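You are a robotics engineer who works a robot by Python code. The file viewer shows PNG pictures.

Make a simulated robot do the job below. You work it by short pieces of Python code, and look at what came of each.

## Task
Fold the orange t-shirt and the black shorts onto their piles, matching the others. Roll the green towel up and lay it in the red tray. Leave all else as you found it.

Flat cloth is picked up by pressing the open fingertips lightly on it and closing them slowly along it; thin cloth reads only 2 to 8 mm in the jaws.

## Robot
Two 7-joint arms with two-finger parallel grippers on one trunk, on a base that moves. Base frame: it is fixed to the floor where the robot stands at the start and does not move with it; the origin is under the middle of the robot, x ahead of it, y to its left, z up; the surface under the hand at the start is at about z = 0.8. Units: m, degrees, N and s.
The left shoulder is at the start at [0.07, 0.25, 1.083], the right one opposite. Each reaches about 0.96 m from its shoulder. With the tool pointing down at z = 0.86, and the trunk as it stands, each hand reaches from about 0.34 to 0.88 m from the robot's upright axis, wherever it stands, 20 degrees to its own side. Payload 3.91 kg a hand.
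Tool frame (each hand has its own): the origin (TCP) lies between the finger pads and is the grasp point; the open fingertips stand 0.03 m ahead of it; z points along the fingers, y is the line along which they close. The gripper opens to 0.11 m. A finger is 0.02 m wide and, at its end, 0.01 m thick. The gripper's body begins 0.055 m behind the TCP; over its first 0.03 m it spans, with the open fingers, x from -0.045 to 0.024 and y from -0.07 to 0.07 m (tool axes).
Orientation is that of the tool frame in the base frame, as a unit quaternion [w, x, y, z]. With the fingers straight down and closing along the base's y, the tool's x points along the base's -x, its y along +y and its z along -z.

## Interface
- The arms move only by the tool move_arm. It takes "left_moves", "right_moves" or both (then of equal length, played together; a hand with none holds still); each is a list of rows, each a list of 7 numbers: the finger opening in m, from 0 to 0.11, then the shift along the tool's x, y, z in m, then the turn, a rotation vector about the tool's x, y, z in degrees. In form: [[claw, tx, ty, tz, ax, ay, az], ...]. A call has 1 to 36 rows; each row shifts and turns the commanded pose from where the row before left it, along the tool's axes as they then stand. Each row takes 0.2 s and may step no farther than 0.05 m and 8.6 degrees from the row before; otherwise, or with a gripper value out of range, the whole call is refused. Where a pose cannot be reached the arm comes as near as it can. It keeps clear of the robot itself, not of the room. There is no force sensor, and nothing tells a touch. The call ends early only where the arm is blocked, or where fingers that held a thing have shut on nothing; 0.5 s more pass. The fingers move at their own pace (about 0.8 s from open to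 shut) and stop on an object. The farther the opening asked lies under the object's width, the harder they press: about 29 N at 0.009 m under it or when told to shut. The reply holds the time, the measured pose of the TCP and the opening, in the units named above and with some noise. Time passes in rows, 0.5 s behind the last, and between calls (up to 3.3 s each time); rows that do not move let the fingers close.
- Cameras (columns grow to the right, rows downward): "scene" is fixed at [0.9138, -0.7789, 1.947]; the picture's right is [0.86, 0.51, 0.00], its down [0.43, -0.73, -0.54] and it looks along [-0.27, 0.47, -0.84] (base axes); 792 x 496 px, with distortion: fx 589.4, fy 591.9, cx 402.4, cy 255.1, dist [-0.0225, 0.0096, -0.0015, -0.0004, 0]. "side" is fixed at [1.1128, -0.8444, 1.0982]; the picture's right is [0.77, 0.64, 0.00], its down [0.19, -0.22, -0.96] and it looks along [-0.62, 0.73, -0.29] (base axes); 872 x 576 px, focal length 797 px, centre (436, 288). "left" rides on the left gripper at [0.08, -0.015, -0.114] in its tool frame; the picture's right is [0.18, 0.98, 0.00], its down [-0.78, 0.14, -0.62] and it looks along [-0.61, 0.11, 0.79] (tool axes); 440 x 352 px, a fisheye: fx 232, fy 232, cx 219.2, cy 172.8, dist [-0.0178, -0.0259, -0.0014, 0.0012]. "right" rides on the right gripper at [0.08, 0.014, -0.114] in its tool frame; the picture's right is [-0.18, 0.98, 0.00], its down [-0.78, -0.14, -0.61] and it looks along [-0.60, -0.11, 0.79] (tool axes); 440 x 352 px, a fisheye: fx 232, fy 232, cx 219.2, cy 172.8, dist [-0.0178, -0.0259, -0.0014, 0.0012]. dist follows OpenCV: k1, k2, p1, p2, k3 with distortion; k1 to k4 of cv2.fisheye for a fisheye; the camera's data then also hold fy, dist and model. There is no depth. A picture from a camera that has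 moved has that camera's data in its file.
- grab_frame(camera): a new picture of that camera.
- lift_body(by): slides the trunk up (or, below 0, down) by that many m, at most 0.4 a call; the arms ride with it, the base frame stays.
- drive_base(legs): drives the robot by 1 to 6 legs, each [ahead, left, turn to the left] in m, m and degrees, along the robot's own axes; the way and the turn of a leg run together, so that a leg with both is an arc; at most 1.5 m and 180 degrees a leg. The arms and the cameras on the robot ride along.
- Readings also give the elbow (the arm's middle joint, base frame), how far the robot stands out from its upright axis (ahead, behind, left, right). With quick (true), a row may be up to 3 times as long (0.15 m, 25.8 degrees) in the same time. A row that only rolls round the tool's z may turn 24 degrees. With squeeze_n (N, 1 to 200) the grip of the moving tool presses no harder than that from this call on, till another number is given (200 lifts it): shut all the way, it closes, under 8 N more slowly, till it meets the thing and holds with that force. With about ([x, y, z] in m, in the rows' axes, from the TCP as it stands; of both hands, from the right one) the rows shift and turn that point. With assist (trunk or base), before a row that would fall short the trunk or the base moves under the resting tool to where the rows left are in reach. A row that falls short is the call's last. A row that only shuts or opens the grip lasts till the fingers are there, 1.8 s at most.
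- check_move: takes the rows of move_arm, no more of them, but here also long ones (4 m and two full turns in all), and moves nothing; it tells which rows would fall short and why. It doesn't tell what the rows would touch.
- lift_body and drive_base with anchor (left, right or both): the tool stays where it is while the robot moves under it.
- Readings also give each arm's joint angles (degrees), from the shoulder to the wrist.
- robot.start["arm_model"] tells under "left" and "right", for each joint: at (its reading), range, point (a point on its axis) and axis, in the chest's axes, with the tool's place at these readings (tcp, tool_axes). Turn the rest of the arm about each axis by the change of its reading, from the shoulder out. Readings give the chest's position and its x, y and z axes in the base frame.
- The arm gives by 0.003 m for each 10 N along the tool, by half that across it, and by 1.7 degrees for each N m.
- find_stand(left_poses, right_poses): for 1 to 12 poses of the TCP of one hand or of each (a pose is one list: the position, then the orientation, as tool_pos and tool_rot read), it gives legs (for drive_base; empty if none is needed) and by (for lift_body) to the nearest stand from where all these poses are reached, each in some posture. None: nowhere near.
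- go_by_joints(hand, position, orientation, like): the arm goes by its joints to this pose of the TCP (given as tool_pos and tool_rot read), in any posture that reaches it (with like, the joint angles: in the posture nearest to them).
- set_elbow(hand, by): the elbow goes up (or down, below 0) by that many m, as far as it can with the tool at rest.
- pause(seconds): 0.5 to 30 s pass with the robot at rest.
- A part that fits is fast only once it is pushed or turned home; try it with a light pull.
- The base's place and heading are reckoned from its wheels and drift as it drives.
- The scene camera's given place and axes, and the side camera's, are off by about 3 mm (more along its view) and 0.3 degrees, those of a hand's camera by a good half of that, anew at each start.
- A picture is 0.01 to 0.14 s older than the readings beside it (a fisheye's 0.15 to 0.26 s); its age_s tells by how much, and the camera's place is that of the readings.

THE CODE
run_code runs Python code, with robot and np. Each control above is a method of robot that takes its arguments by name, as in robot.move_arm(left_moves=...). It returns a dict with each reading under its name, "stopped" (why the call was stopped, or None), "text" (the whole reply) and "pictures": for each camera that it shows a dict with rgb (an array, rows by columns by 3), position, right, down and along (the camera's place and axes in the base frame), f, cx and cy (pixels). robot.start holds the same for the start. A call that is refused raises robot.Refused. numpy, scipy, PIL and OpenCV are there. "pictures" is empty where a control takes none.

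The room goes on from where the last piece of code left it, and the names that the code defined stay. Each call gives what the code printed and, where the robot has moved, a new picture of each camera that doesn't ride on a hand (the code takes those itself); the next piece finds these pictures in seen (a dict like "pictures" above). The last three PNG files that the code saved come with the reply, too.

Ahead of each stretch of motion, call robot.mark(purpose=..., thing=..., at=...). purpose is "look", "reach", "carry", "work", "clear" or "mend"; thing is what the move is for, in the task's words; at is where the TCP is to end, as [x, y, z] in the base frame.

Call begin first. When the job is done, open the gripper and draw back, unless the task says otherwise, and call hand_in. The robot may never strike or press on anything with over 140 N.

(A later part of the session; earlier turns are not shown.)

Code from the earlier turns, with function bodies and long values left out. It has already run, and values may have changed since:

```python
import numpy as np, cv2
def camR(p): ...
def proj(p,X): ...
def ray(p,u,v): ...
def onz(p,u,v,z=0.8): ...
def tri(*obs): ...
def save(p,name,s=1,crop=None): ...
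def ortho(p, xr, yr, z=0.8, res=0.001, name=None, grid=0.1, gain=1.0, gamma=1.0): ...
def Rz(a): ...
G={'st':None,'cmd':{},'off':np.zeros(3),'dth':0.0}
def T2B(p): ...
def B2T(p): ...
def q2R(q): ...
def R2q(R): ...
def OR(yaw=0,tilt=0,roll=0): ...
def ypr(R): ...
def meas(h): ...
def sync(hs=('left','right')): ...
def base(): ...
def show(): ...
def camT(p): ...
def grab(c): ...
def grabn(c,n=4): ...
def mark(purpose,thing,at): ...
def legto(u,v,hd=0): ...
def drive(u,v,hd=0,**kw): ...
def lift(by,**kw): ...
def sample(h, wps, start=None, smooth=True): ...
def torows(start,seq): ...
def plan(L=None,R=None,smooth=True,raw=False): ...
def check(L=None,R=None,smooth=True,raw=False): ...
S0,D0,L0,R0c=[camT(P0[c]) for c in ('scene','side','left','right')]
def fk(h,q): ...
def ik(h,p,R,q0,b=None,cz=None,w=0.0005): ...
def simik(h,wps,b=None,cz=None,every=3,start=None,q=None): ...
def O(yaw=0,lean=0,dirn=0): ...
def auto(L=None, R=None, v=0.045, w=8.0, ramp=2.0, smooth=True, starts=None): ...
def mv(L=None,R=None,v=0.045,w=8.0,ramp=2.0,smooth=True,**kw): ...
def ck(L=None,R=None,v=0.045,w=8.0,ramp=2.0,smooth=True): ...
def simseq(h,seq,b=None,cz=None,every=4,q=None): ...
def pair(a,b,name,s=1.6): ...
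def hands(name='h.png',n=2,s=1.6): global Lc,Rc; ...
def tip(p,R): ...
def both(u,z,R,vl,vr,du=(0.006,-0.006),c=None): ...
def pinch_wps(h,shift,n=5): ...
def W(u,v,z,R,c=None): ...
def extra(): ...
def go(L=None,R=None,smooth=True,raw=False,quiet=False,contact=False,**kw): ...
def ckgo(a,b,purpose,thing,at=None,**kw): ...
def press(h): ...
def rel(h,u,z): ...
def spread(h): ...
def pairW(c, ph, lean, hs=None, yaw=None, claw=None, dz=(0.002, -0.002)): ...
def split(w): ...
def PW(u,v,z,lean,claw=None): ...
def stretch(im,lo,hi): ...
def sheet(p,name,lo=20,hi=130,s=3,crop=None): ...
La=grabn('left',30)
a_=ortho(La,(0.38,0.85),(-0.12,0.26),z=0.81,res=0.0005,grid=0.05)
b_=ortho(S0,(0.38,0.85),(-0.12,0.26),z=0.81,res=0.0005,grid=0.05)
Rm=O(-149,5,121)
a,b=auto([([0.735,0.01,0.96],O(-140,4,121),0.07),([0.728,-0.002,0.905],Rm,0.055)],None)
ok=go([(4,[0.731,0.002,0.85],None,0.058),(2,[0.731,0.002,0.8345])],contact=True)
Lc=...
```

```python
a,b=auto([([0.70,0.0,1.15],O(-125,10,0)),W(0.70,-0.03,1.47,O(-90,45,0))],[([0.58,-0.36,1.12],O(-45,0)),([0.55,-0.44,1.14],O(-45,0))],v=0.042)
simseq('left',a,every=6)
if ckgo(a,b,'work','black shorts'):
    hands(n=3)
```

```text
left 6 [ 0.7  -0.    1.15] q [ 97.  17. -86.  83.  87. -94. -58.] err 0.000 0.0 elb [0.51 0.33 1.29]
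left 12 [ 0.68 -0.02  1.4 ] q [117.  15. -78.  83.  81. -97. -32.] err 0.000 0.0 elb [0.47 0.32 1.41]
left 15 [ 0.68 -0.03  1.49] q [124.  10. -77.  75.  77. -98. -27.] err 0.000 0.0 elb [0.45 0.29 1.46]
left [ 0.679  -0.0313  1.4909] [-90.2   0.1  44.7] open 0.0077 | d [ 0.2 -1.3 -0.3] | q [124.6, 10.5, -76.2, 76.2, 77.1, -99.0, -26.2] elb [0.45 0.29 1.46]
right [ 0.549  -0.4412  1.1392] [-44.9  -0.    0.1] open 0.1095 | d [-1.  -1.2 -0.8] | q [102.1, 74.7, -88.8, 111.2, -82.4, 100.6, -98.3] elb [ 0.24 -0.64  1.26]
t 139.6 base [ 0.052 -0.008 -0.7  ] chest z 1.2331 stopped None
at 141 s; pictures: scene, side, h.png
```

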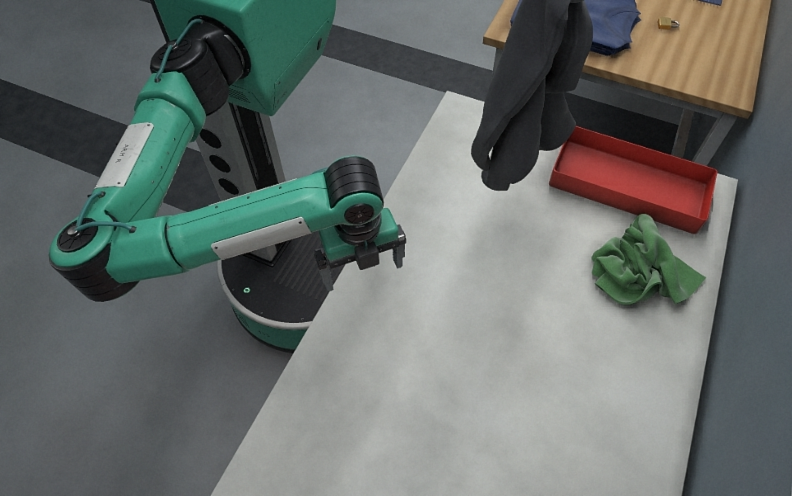

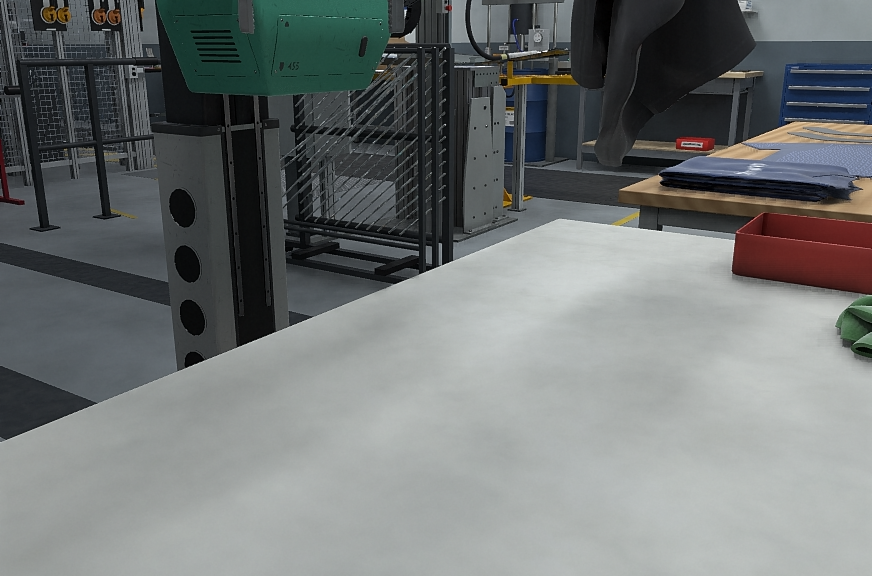

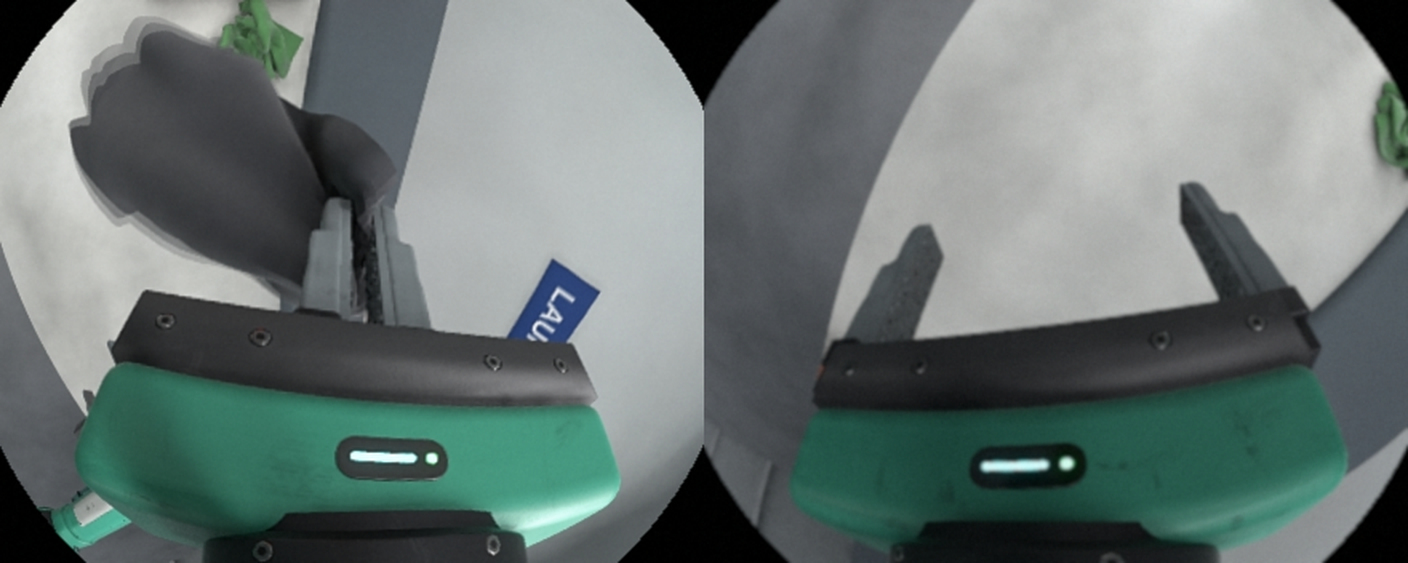

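```python
mark('carry','black shorts',[0.70,-0.45,1.49])
drive(0.055,-0.42,0); print(extra())
Sc=grabn('scene',8); Dc=grabn('side',4)
save(stretch(Sc['rgb'],15,130),'a.png',2.0); save(stretch(Dc['rgb'],5,130),'b.png',1.3)
```

```text
left [ 0.6838 -0.4266  1.4906] [-88.7  -0.   45. ] open 0.0077 | d [0. 0. 0.] | q [124.7, 10.5, -76.4, 76.5, 76.9, -99.2, -25.7] elb [ 0.45 -0.11  1.46]
right [ 0.5625 -0.8386  1.1397] [-43.9  -0.    0.1] open 0.1095 | d [0. 0. 0.] | q [102.1, 74.6, -88.8, 111.1, -82.3, 100.6, -98.3] elb [ 0.26 -1.04  1.26]
t 144.3 base [ 0.058 -0.415  0.6  ] chest z 1.233 stopped None
[]
at 147 s; pictures: scene, side, a.png, b.png
```

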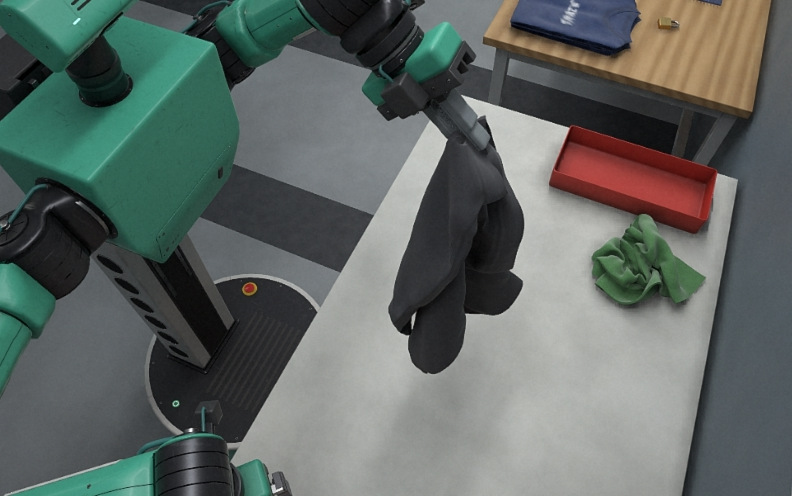

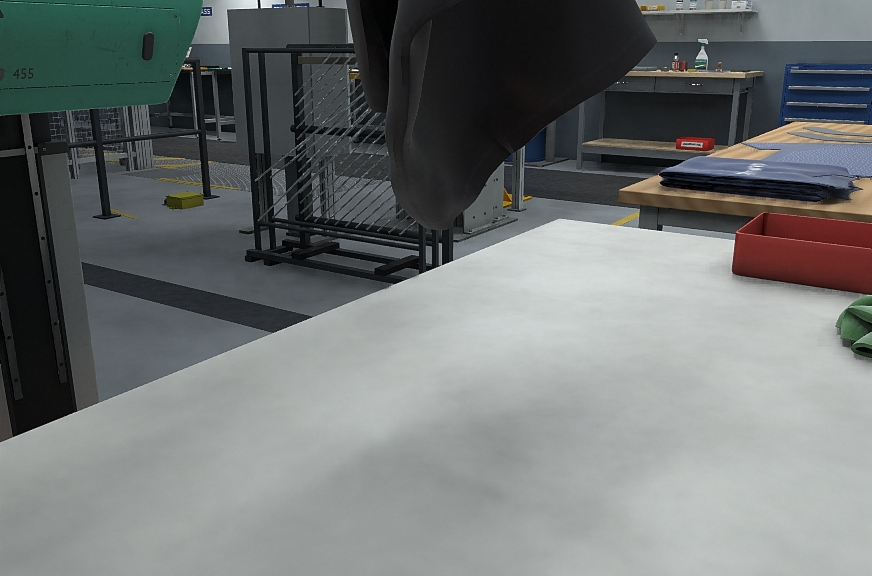

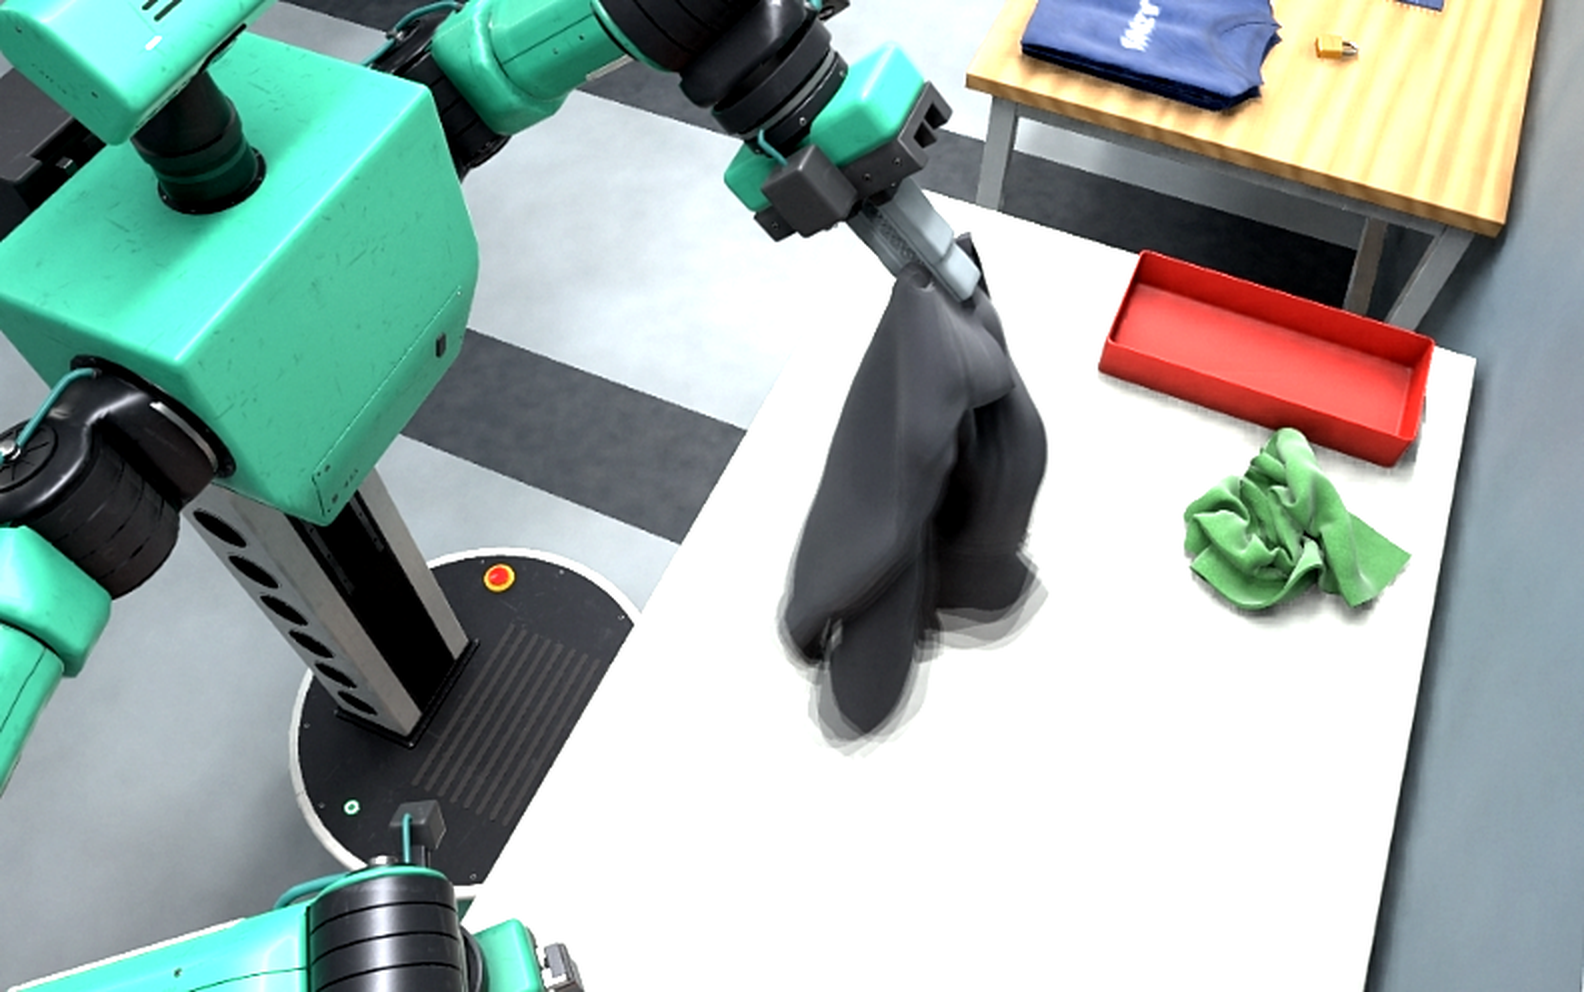

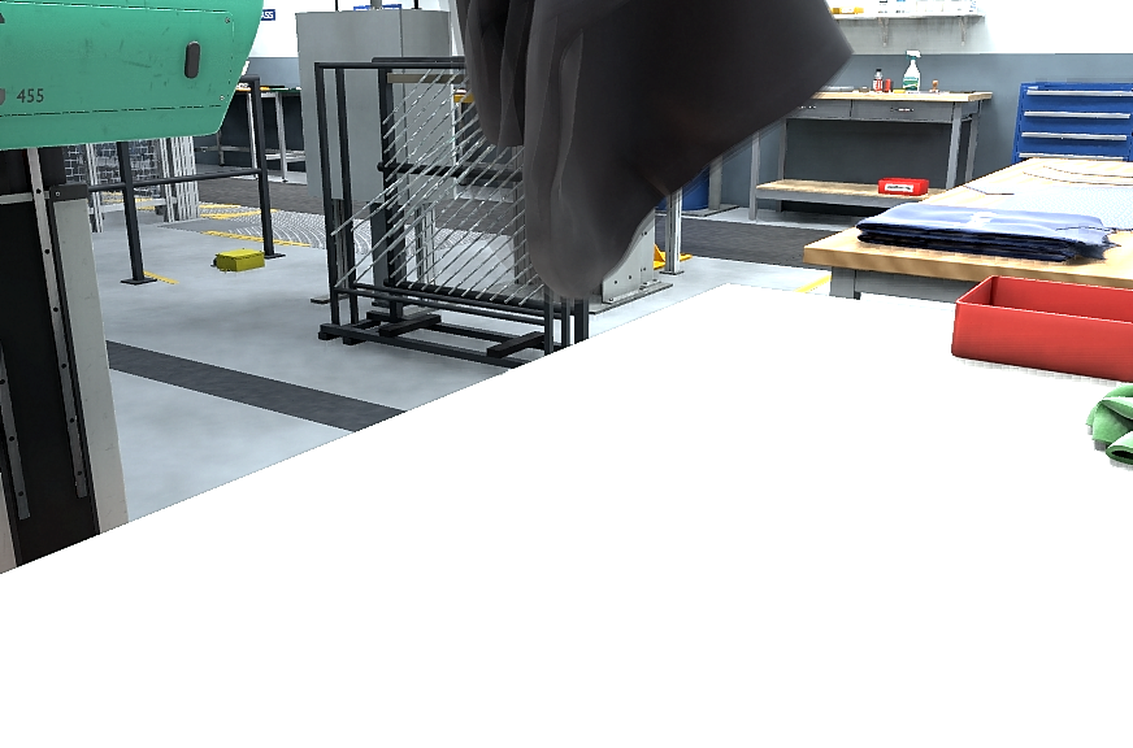

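```python
Sc=grab('scene'); Dc=grab('side'); Lc=grab('left')
save(stretch(Sc['rgb'][100:390,370:550],15,100),'a.png',4); save(stretch(Dc['rgb'][0:250,330:680],5,100),'b.png',3); save(stretch(Lc['rgb'][0:220,20:280],20,120),'c.png',4)
```

```text
at 151 s; pictures: a.png, b.png, c.png
```

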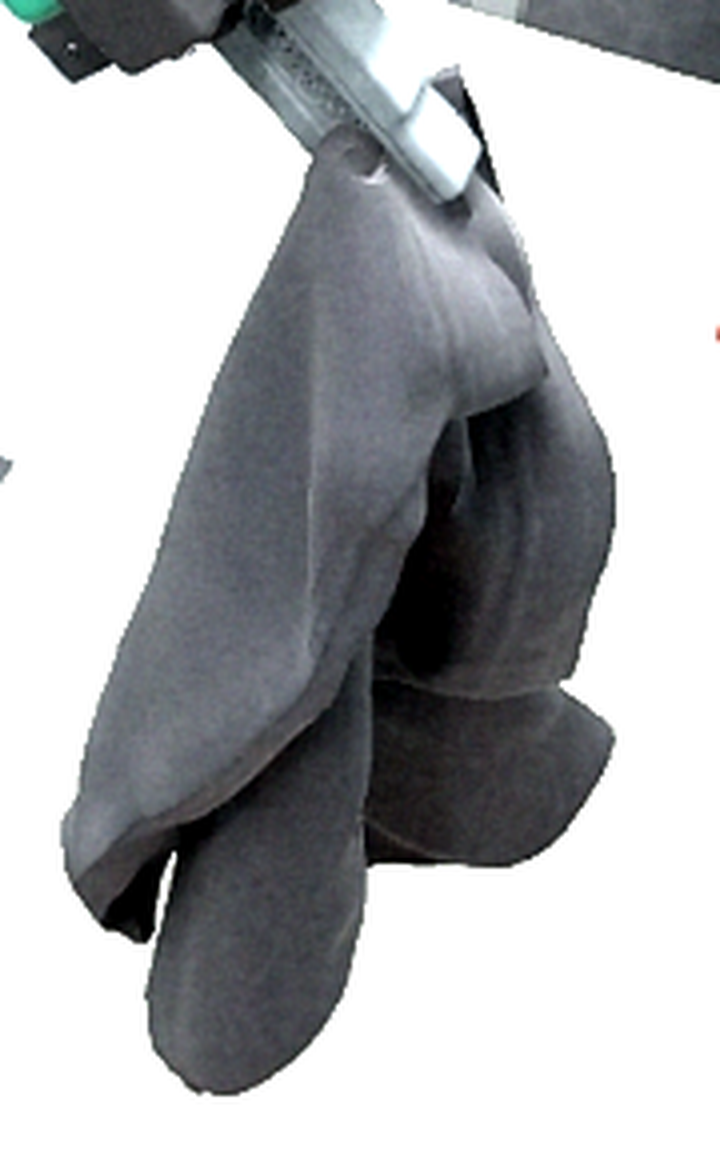

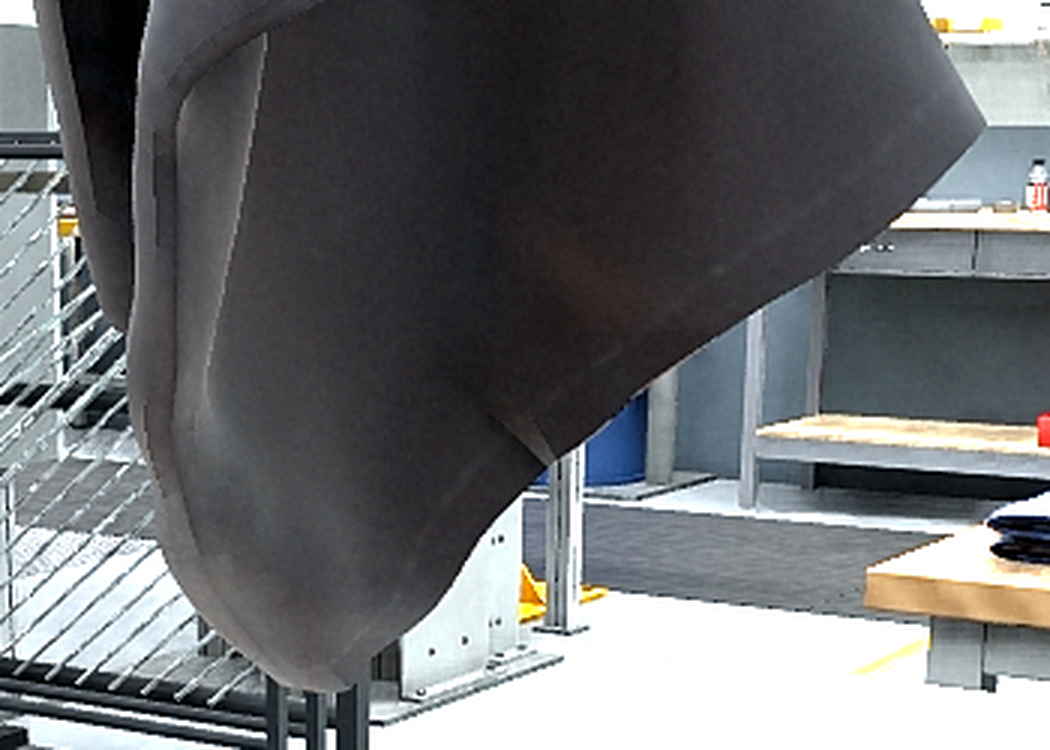

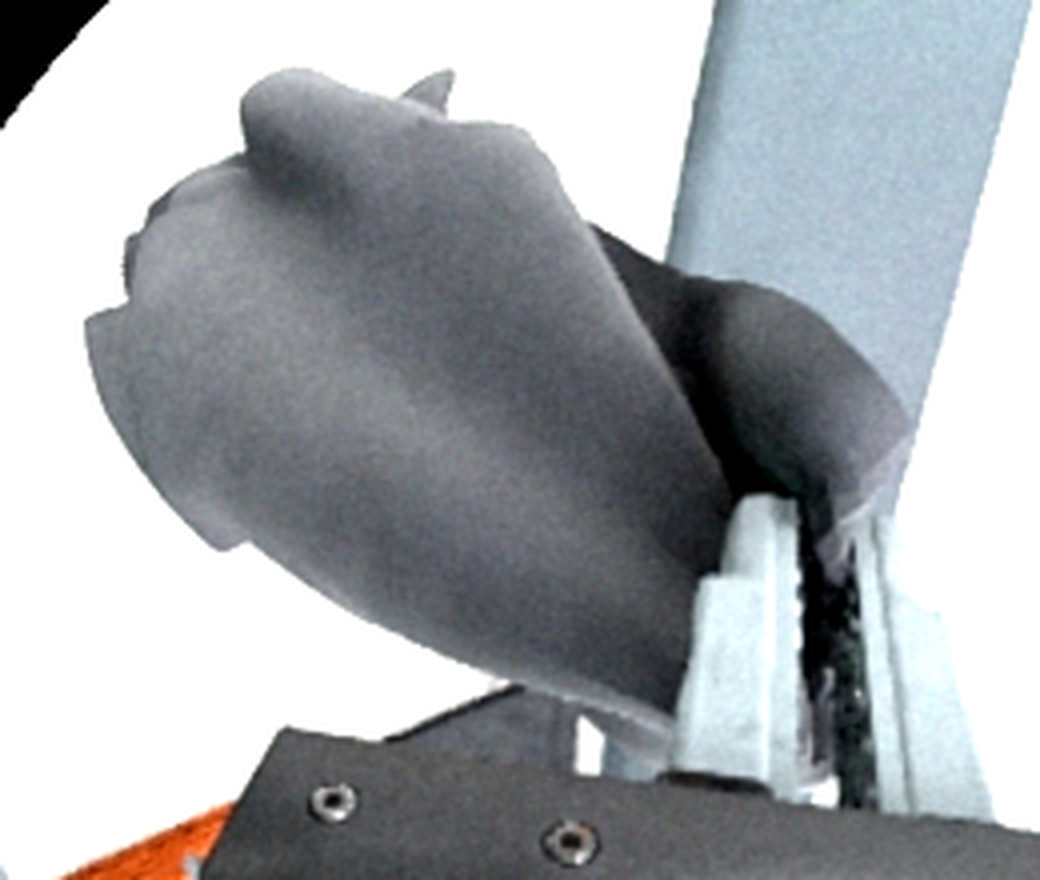

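```python
g=meas('left')[0]+0.025*meas('left')[1][:,2]; print(g)
for nm,uv in (('far',(512.5,270)),('short',(506,193)),('hem corner',(523.5,284))):
    for z in (1.42,1.38,1.3,1.25,1.2,1.15,1.1):
        X=onz(Sc,*uv,z); print(nm,X.round(3),np.linalg.norm(X-g).round(3))
print(tri((Sc,523.5,284),(Dc,330+987/3,125/3)),tri((Sc,426,373),(Dc,330+335/3,692/3)))
for yaw,ln,z in ((-210,20,1.36),(-210,25,1.36),(-200,30,1.36)):
    Rm=O(yaw,ln,-30); q=np.array(G['st']['left_joint angles'])
    a,b=auto([W(0.70,-0.40,z,Rm)],None); simseq('left',a,every=100)
```

```text
[ 0.70148605 -0.42621726  1.47291981]
far [ 0.797 -0.535  1.42 ] 0.154
far [ 0.795 -0.509  1.38 ] 0.156
far [ 0.791 -0.458  1.3  ] 0.197
far [ 0.789 -0.426  1.25 ] 0.24
far [ 0.787 -0.393  1.2  ] 0.288
far [ 0.784 -0.361  1.15 ] 0.34
far [ 0.782 -0.329  1.1  ] 0.394
short [ 0.758 -0.44   1.42 ] 0.079
short [ 0.753 -0.408  1.38 ] 0.108
short [ 0.743 -0.342  1.3  ] 0.197
short [ 0.737 -0.3    1.25 ] 0.258
short [ 0.731 -0.259  1.2  ] 0.321
short [ 0.725 -0.218  1.15 ] 0.385
short [ 0.719 -0.177  1.1  ] 0.449
hem corner [ 0.813 -0.546  1.42 ] 0.172
hem corner [ 0.812 -0.522  1.38 ] 0.173
hem corner [ 0.811 -0.472  1.3  ] 0.21
hem corner [ 0.81  -0.441  1.25 ] 0.248
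hem corner [ 0.809 -0.41   1.2  ] 0.294
hem corner [ 0.808 -0.378  1.15 ] 0.343
hem corner [ 0.807 -0.347  1.1  ] 0.396
(array([ 0.80635387, -0.34913017,  1.10236488]), array([0.0008, 0.0008])) (array([ 0.7082648 , -0.50580616,  0.97415863]), array([0.0049, 0.0049]))
left 17 [ 0.69 -0.39  1.39] q [ 113.   15.  -73.   74.   96. -100. -148.] err 0.000 0.0 elb [ 0.48 -0.07  1.39]
left 17 [ 0.69 -0.39  1.39] q [ 113.   18.  -74.   79.   94.  -96. -146.] err 0.000 0.0 elb [ 0.47 -0.06  1.39]
left 15 [ 0.69 -0.39  1.39] q [ 113.   20.  -74.   83.   92.  -91. -134.] err 0.000 0.0 elb [ 0.47 -0.04  1.39]
at 151 s; pictures: none, as the robot has not moved
```

```python
Lw=[W(0.70,-0.35,1.37,O(-210,25,-30))]
Rw=[([0.655,-0.66,1.13],O(-100,75,80),0.09)]
a,b=auto(Lw,Rw,w=6,ramp=3)
simseq('left',a,every=8); simseq('right',b,every=5)
if ckgo(a,b,'reach','black shorts',at=[0.686,-0.43,1.11]):
    pass
```

```text
left 8 [ 0.69 -0.4   1.46] q [120.  18. -75.  83.  82. -92. -67.] err 0.000 0.0 elb [ 0.45 -0.06  1.43]
left 16 [ 0.69 -0.36  1.42] q [ 115.   23.  -73.   83.   91.  -93. -118.] err 0.000 0.0 elb [ 0.46 -0.02  1.4 ]
left 22 [ 0.69 -0.34  1.4 ] q [ 113.   23.  -73.   81.   95.  -97. -149.] err 0.000 0.0 elb [ 0.46 -0.02  1.39]
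right 5 [ 0.58 -0.8   1.14] q [ 99.  72. -88. 104. -70.  94. -92.] err 0.000 0.0 elb [ 0.27 -1.04  1.26]
right 10 [ 0.6  -0.76  1.14] q [ 94.  70. -87.  99. -55.  83. -84.] err 0.000 0.0 elb [ 0.28 -1.03  1.25]
right 15 [ 0.63 -0.71  1.13] q [ 88.  69. -86.  98. -41.  68. -80.] err 0.000 0.0 elb [ 0.29 -1.03  1.23]
right 20 [ 0.65 -0.67  1.13] q [ 79.  68. -83. 100. -26.  51. -80.] err 0.000 0.0 elb [ 0.3  -1.03  1.21]
right 22 [ 0.66 -0.66  1.13] q [ 78.  68. -82. 100. -23.  48. -80.] err 0.000 0.0 elb [ 0.3  -1.02  1.2 ]
left [ 0.6892 -0.3437  1.3972] [150.2 -24.9   0.3] open 0.0075 | d [ 0.2 -0.   0. ] | q [113.6, 24.0, -72.3, 81.9, 95.5, -97.7, -148.5] elb [ 0.47 -0.02  1.39]
right [ 0.6557 -0.6603  1.1296] [-100.4  -75.    -0.4] open 0.0915 | d [ 0.7 -0.3 -0.4] | q [77.1, 68.2, -81.4, 101.3, -23.4, 47.6, -79.6] elb [ 0.3  -1.03  1.2 ]
t 156.9 base [ 0.058 -0.415  0.7  ] chest z 1.2331 stopped None
at 157 s; pictures: scene, side
```

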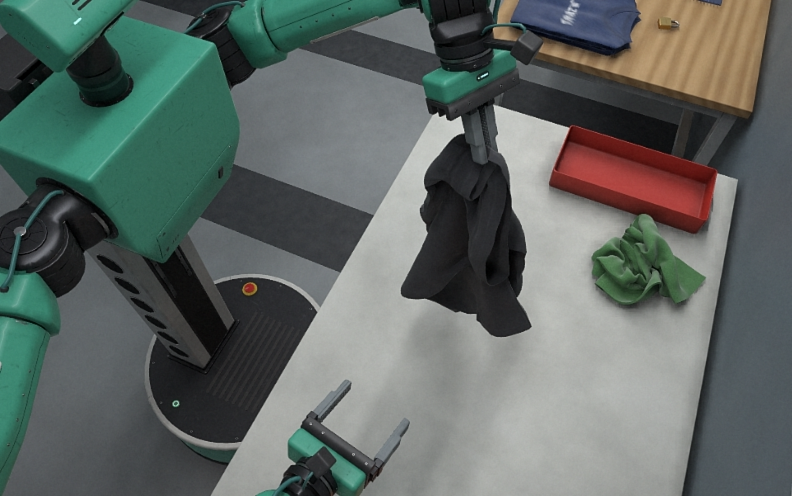

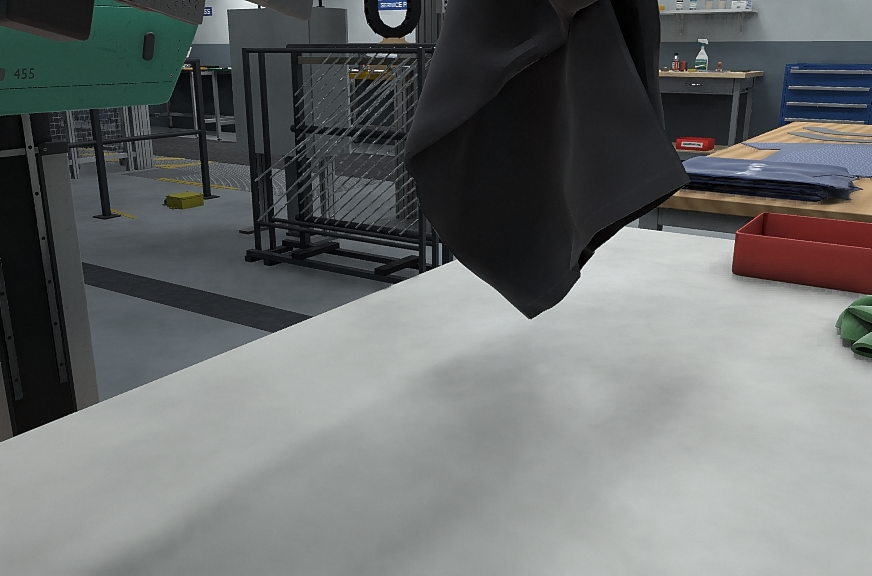

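```python
Sc=grab('scene'); Dc=grab('side'); Rc=grabn('right',2); Lc=grab('left')
save(stretch(Sc['rgb'][120:350,390:550],15,100),'a.png',5); save(stretch(Dc['rgb'][0:330,390:710],5,100),'b.png',3); save(stretch(Rc['rgb'][0:230,90:370],10,110),'c.png',4)
```

```text
at 161 s; pictures: a.png, b.png, c.png
```

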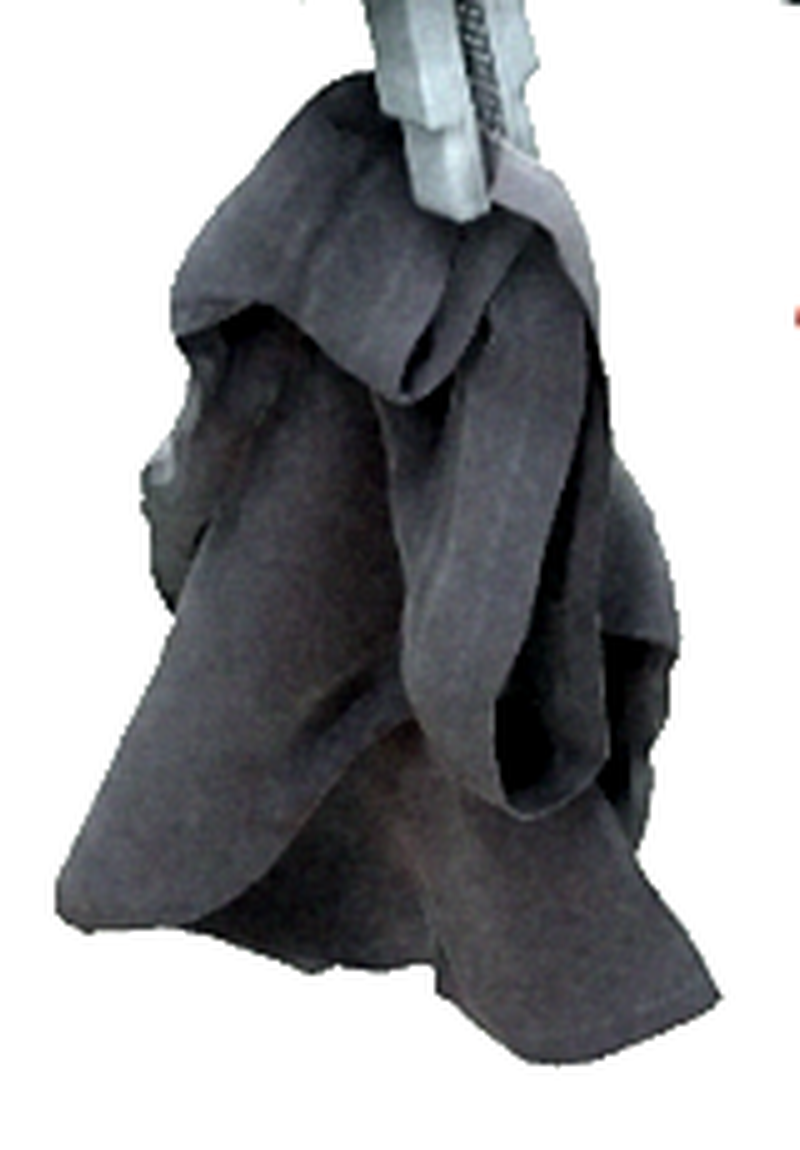

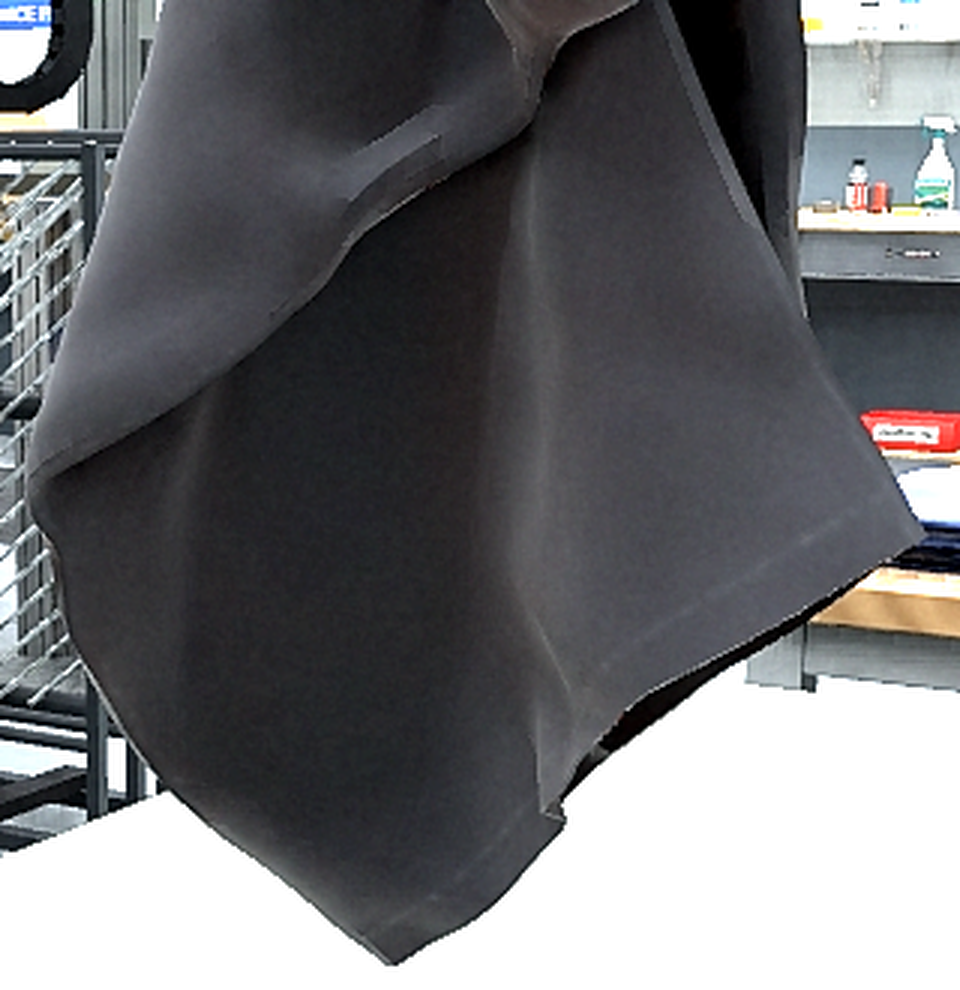

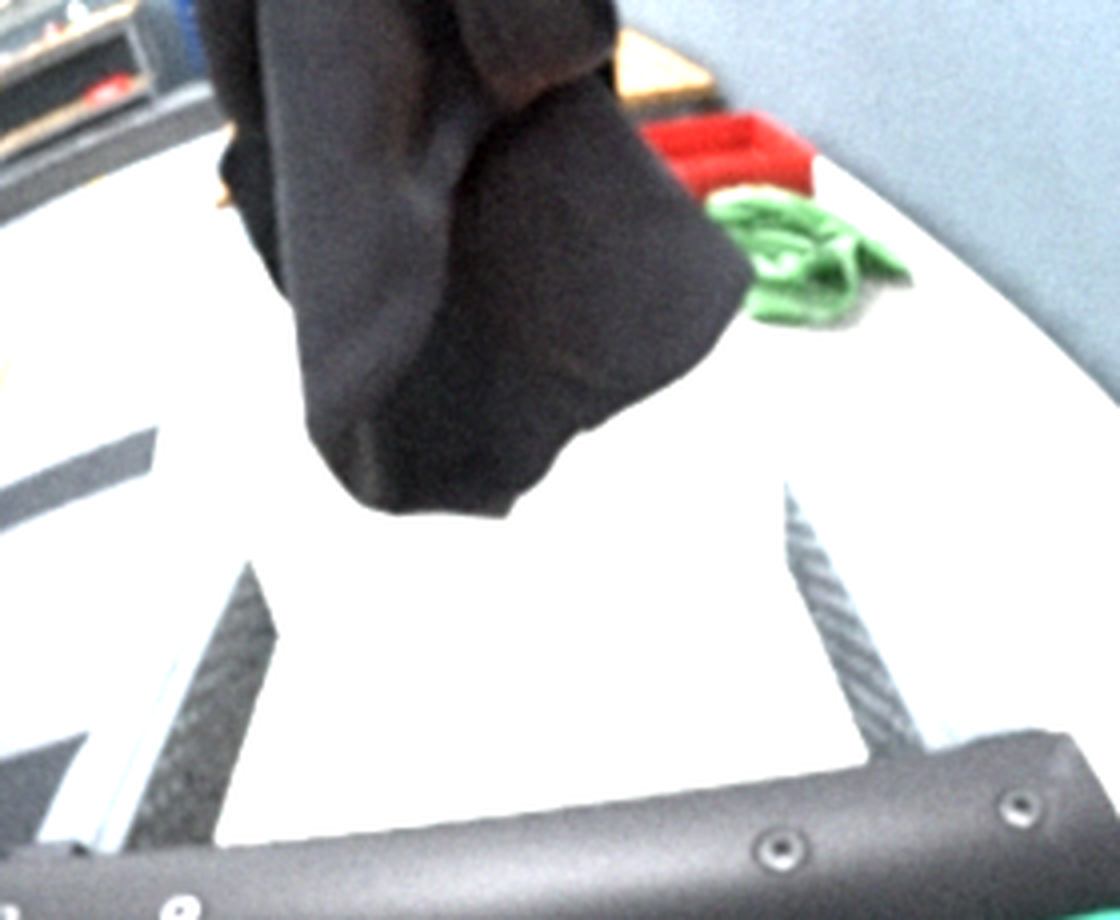

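```python
g=meas('left')[0]+0.025*meas('left')[1][:,2]; print(g)
def epi(p,u,v,q,zs):
    for z in zs:
        X=onz(p,u,v,z); print(X.round(3),'d',np.linalg.norm(X-g).round(3),[proj(c,X).round(0) for c in q])
epi(Sc,496,283.6,[Rc,Dc],(1.2,1.17,1.15,1.13,1.11,1.09))
print('band left end'); epi(Sc,390+412/5,120+700/5,[Rc,Dc],(1.2,1.17,1.15,1.13,1.11,1.09))
print('short corner'); epi(Sc,390+405/5,120+402/5,[Rc,Dc],(1.34,1.32,1.30))
save(stretch(Rc['rgb'][0:70,170:280],15,90),'a.png',9)
```

```text
[ 0.69834236 -0.34903747  1.37453144]
[ 0.772 -0.425  1.2  ] d 0.204 [array([255., -17.]), array([ 583., -114.])]
[ 0.77  -0.407  1.17 ] d 0.224 [array([252.,  -1.]), array([588., -61.])]
[ 0.768 -0.395  1.15 ] d 0.24 [array([251.,  10.]), array([592., -29.])]
[ 0.767 -0.383  1.13 ] d 0.256 [array([249.,  19.]), array([595.,   2.])]
[ 0.766 -0.371  1.11 ] d 0.274 [array([247.,  28.]), array([598.,  31.])]
[ 0.764 -0.359  1.09 ] d 0.292 [array([246.,  36.]), array([601.,  58.])]
band left end
[ 0.726 -0.401  1.2  ] d 0.184 [array([219., -14.]), array([ 537., -102.])]
[ 0.722 -0.382  1.17 ] d 0.209 [array([217.,   2.]), array([542., -53.])]
[ 0.72 -0.37  1.15] d 0.226 [array([216.,  12.]), array([546., -23.])]
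[ 0.717 -0.357  1.13 ] d 0.245 [array([216.,  21.]), array([549.,   5.])]
[ 0.714 -0.344  1.11 ] d 0.265 [array([215.,  30.]), array([552.,  32.])]
[ 0.712 -0.332  1.09 ] d 0.285 [array([214.,  38.]), array([555.,  58.])]
short corner
[ 0.711 -0.405  1.34 ] d 0.067 [array([190., -83.]), array([ 521., -330.])]
[ 0.707 -0.389  1.32 ] d 0.068 [array([189., -73.]), array([ 526., -286.])]
[ 0.703 -0.374  1.3  ] d 0.079 [array([188., -62.]), array([ 531., -245.])]
at 161 s; pictures: a.png
```

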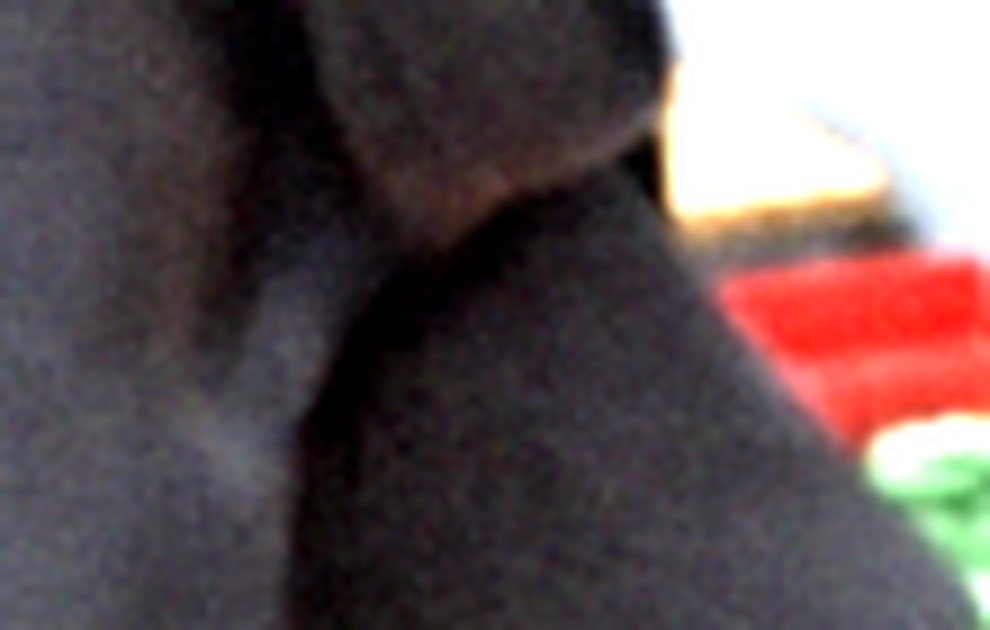

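```python
RG=O(112-180,82,112)
c=np.array([0.708,-0.4115,1.168])
Lw=[W(0.66,-0.35,1.37,O(-227,25,-47))]
Rw=[(c-0.085*RG[:,2],RG,0.085)]
a,b=auto(Lw,Rw,v=0.02,w=4,ramp=3)
simseq('left',a,every=80); simseq('right',b,every=50)
ckgo(a,b,'reach','black shorts',at=c)
```

```text
left 12 [ 0.65 -0.34  1.4 ] q [ 111.   26.  -68.   86.  101.  -97. -162.] err 0.000 0.0 elb [0.46 0.   1.37]
right 12 [ 0.74 -0.49  1.18] q [ 82.  30. -79.  63. -18.  80. -86.] err 0.000 0.0 elb [ 0.48 -0.84  1.19]
left [ 0.6517 -0.3409  1.3973] [ 1.329e+02 -2.490e+01 -1.000e-01] open 0.0075 | d [ 0.4 -0.1  0.1] | q [111.3, 26.9, -67.4, 87.3, 100.8, -98.3, -160.8] elb [0.46 0.   1.37]
right [ 0.7399 -0.4905  1.1789] [-69.9 -82.2  -1.8] open 0.0855 | d [ 0.4 -0.9 -0.9] | q [82.5, 31.1, -79.3, 64.6, -17.5, 79.3, -85.0] elb [ 0.48 -0.85  1.19]
t 167.2 base [ 0.058 -0.415  0.7  ] chest z 1.2324 stopped None
at 167 s; pictures: scene, side
```

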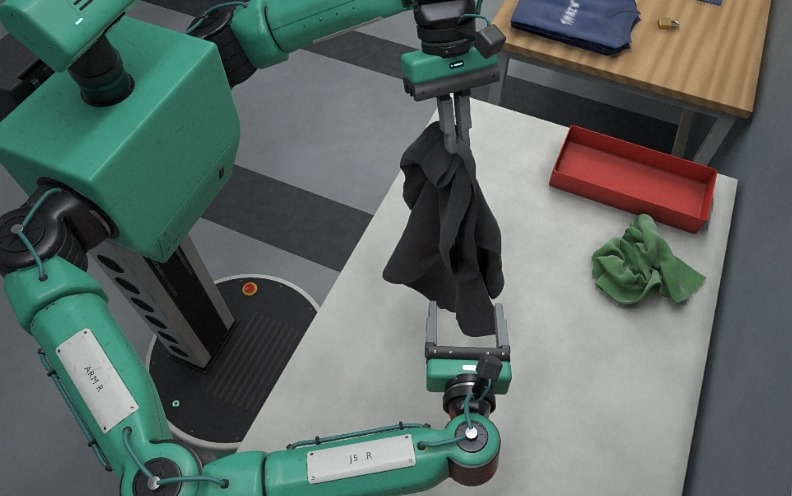

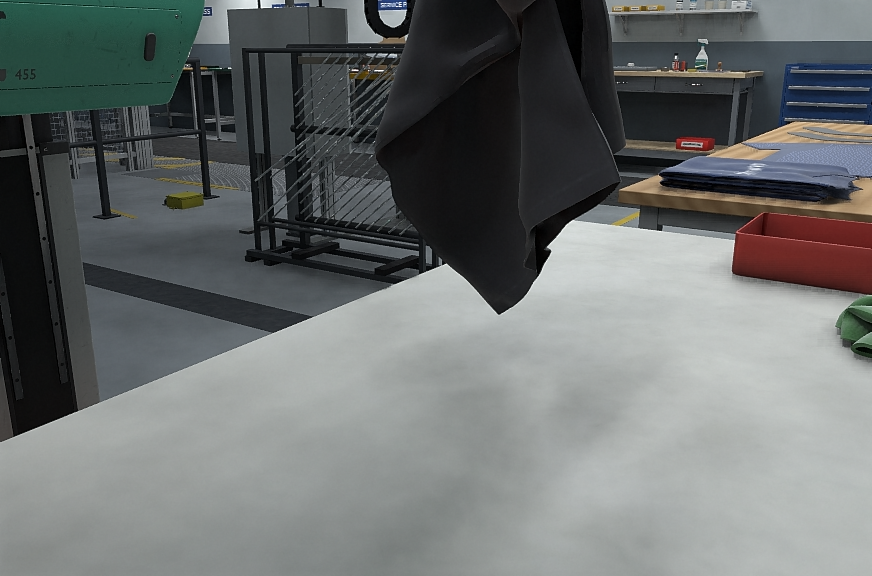

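```python
Sc=grab('scene'); Dc=grab('side'); Rc=grabn('right',2)
save(stretch(Sc['rgb'][120:380,360:560],15,110),'a.png',4); save(stretch(Rc['rgb'][0:230,90:370],10,110),'c.png',4)
```

```text
at 168 s; pictures: a.png, c.png
```

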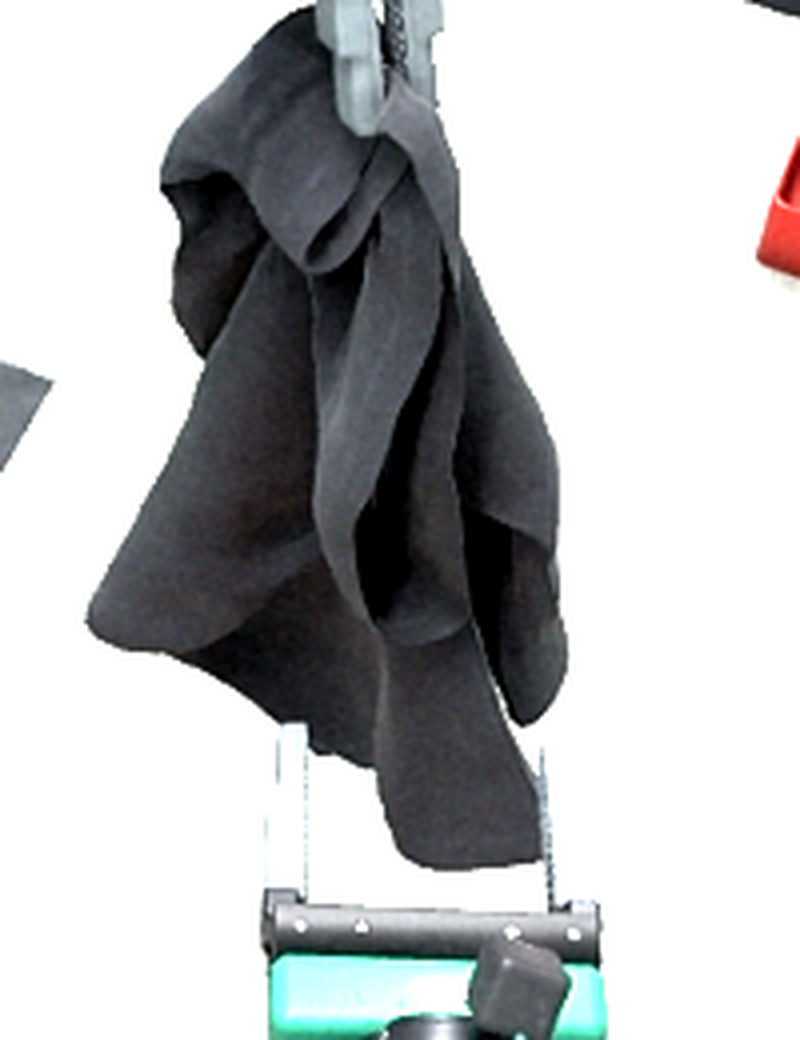

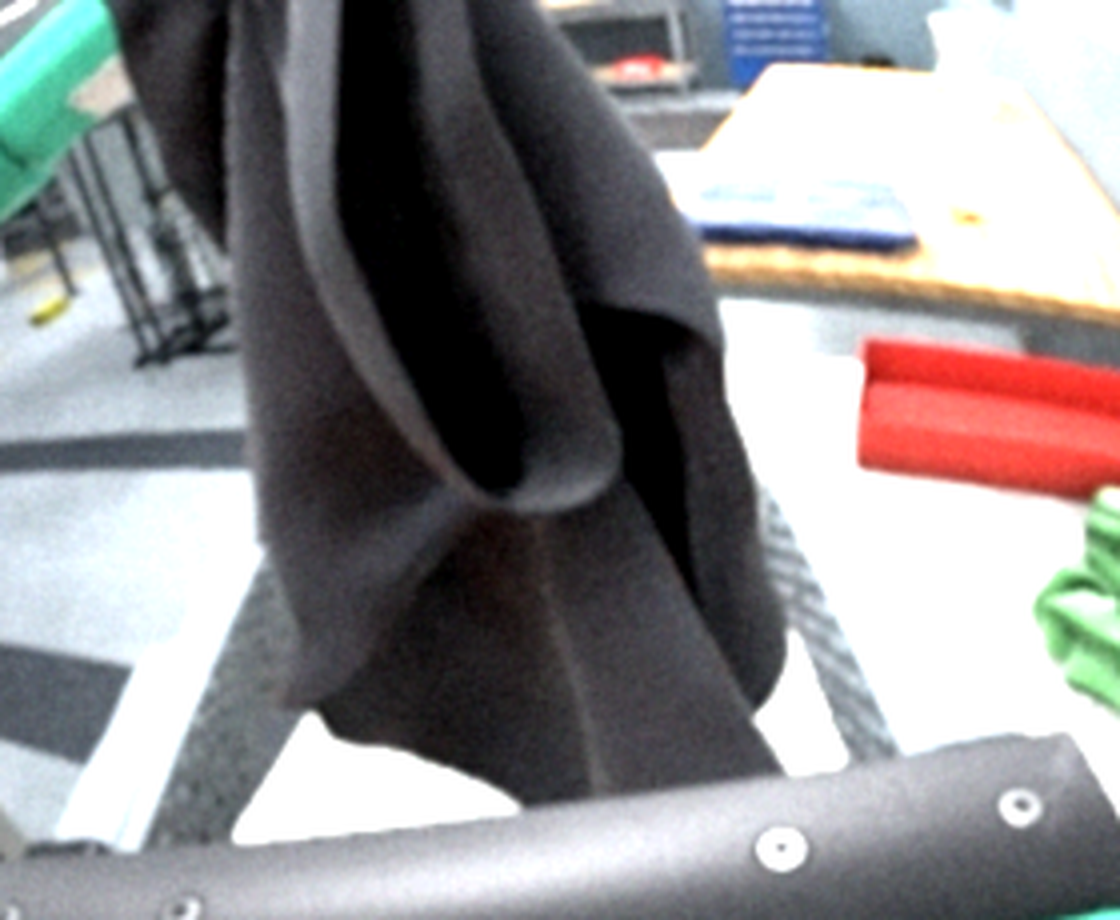

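```python
X,e=tri((Sc,466.3,281.3),(Rc,226.3,128)); print(X,e)
p,Rr,_=meas('right'); print('in tool',Rr.T@(X-p))
# rays from the hand camera give the place in the hand's own frame
w_=ray(Rc,226.3,128); o=np.array(Rc['position']); Xh=o+w_*np.dot(X-o,w_); print(Xh,Rr.T@(Xh-p))
c=Xh+0.021*RG[:,0]+0.003*RG[:,2]-0.004*np.array([np.cos(np.radians(22)),np.sin(np.radians(22)),0])
print(c)
if e.max()<0.012:
    a,b=auto(None,[(c,RG,0.075)],v=0.025,ramp=1.5)
    b+=sample('right',[(3,None,None,0.0)],start=b[-1])[:]
    b=b[:-3]+[(b[-1][0],b[-1][1],0.0)]
    ckgo(None,b,'reach','black shorts',at=c)
    Sc=grab('scene'); Rc=grabn('right',2)
    save(stretch(Sc['rgb'][120:380,360:560],15,110),'a.png',4); save(stretch(Rc['rgb'][0:230,90:370],10,110),'c.png',3)
```

```text
[ 0.72043844 -0.41619085  1.15304641] [0.006 0.006]
in tool [-0.01523178  0.0097599   0.07897868]
[ 0.71565938 -0.41952624  1.1516923 ] [-0.01677533  0.00408673  0.07786941]
[ 0.70974292 -0.41556037  1.17207041]
left [ 0.6514 -0.3408  1.3965] [ 1.329e+02 -2.490e+01 -1.000e-01] open 0.0075 | d [ 0.1 -0.1 -0.7] | q [111.5, 27.0, -67.9, 87.5, 101.0, -97.8, -160.8] elb [0.46 0.   1.37]
right [ 0.7101 -0.4158  1.1718] [-70.2 -82.   -2.2] open 0.0031 | d [ 0.3 -0.3 -0.3] | q [81.9, 27.9, -80.6, 71.7, -18.4, 69.2, -83.6] elb [ 0.49 -0.83  1.19]
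t 170.6 base [ 0.058 -0.415  0.6  ] chest z 1.2333 stopped None
at 171 s; pictures: scene, side, a.png, c.png
```

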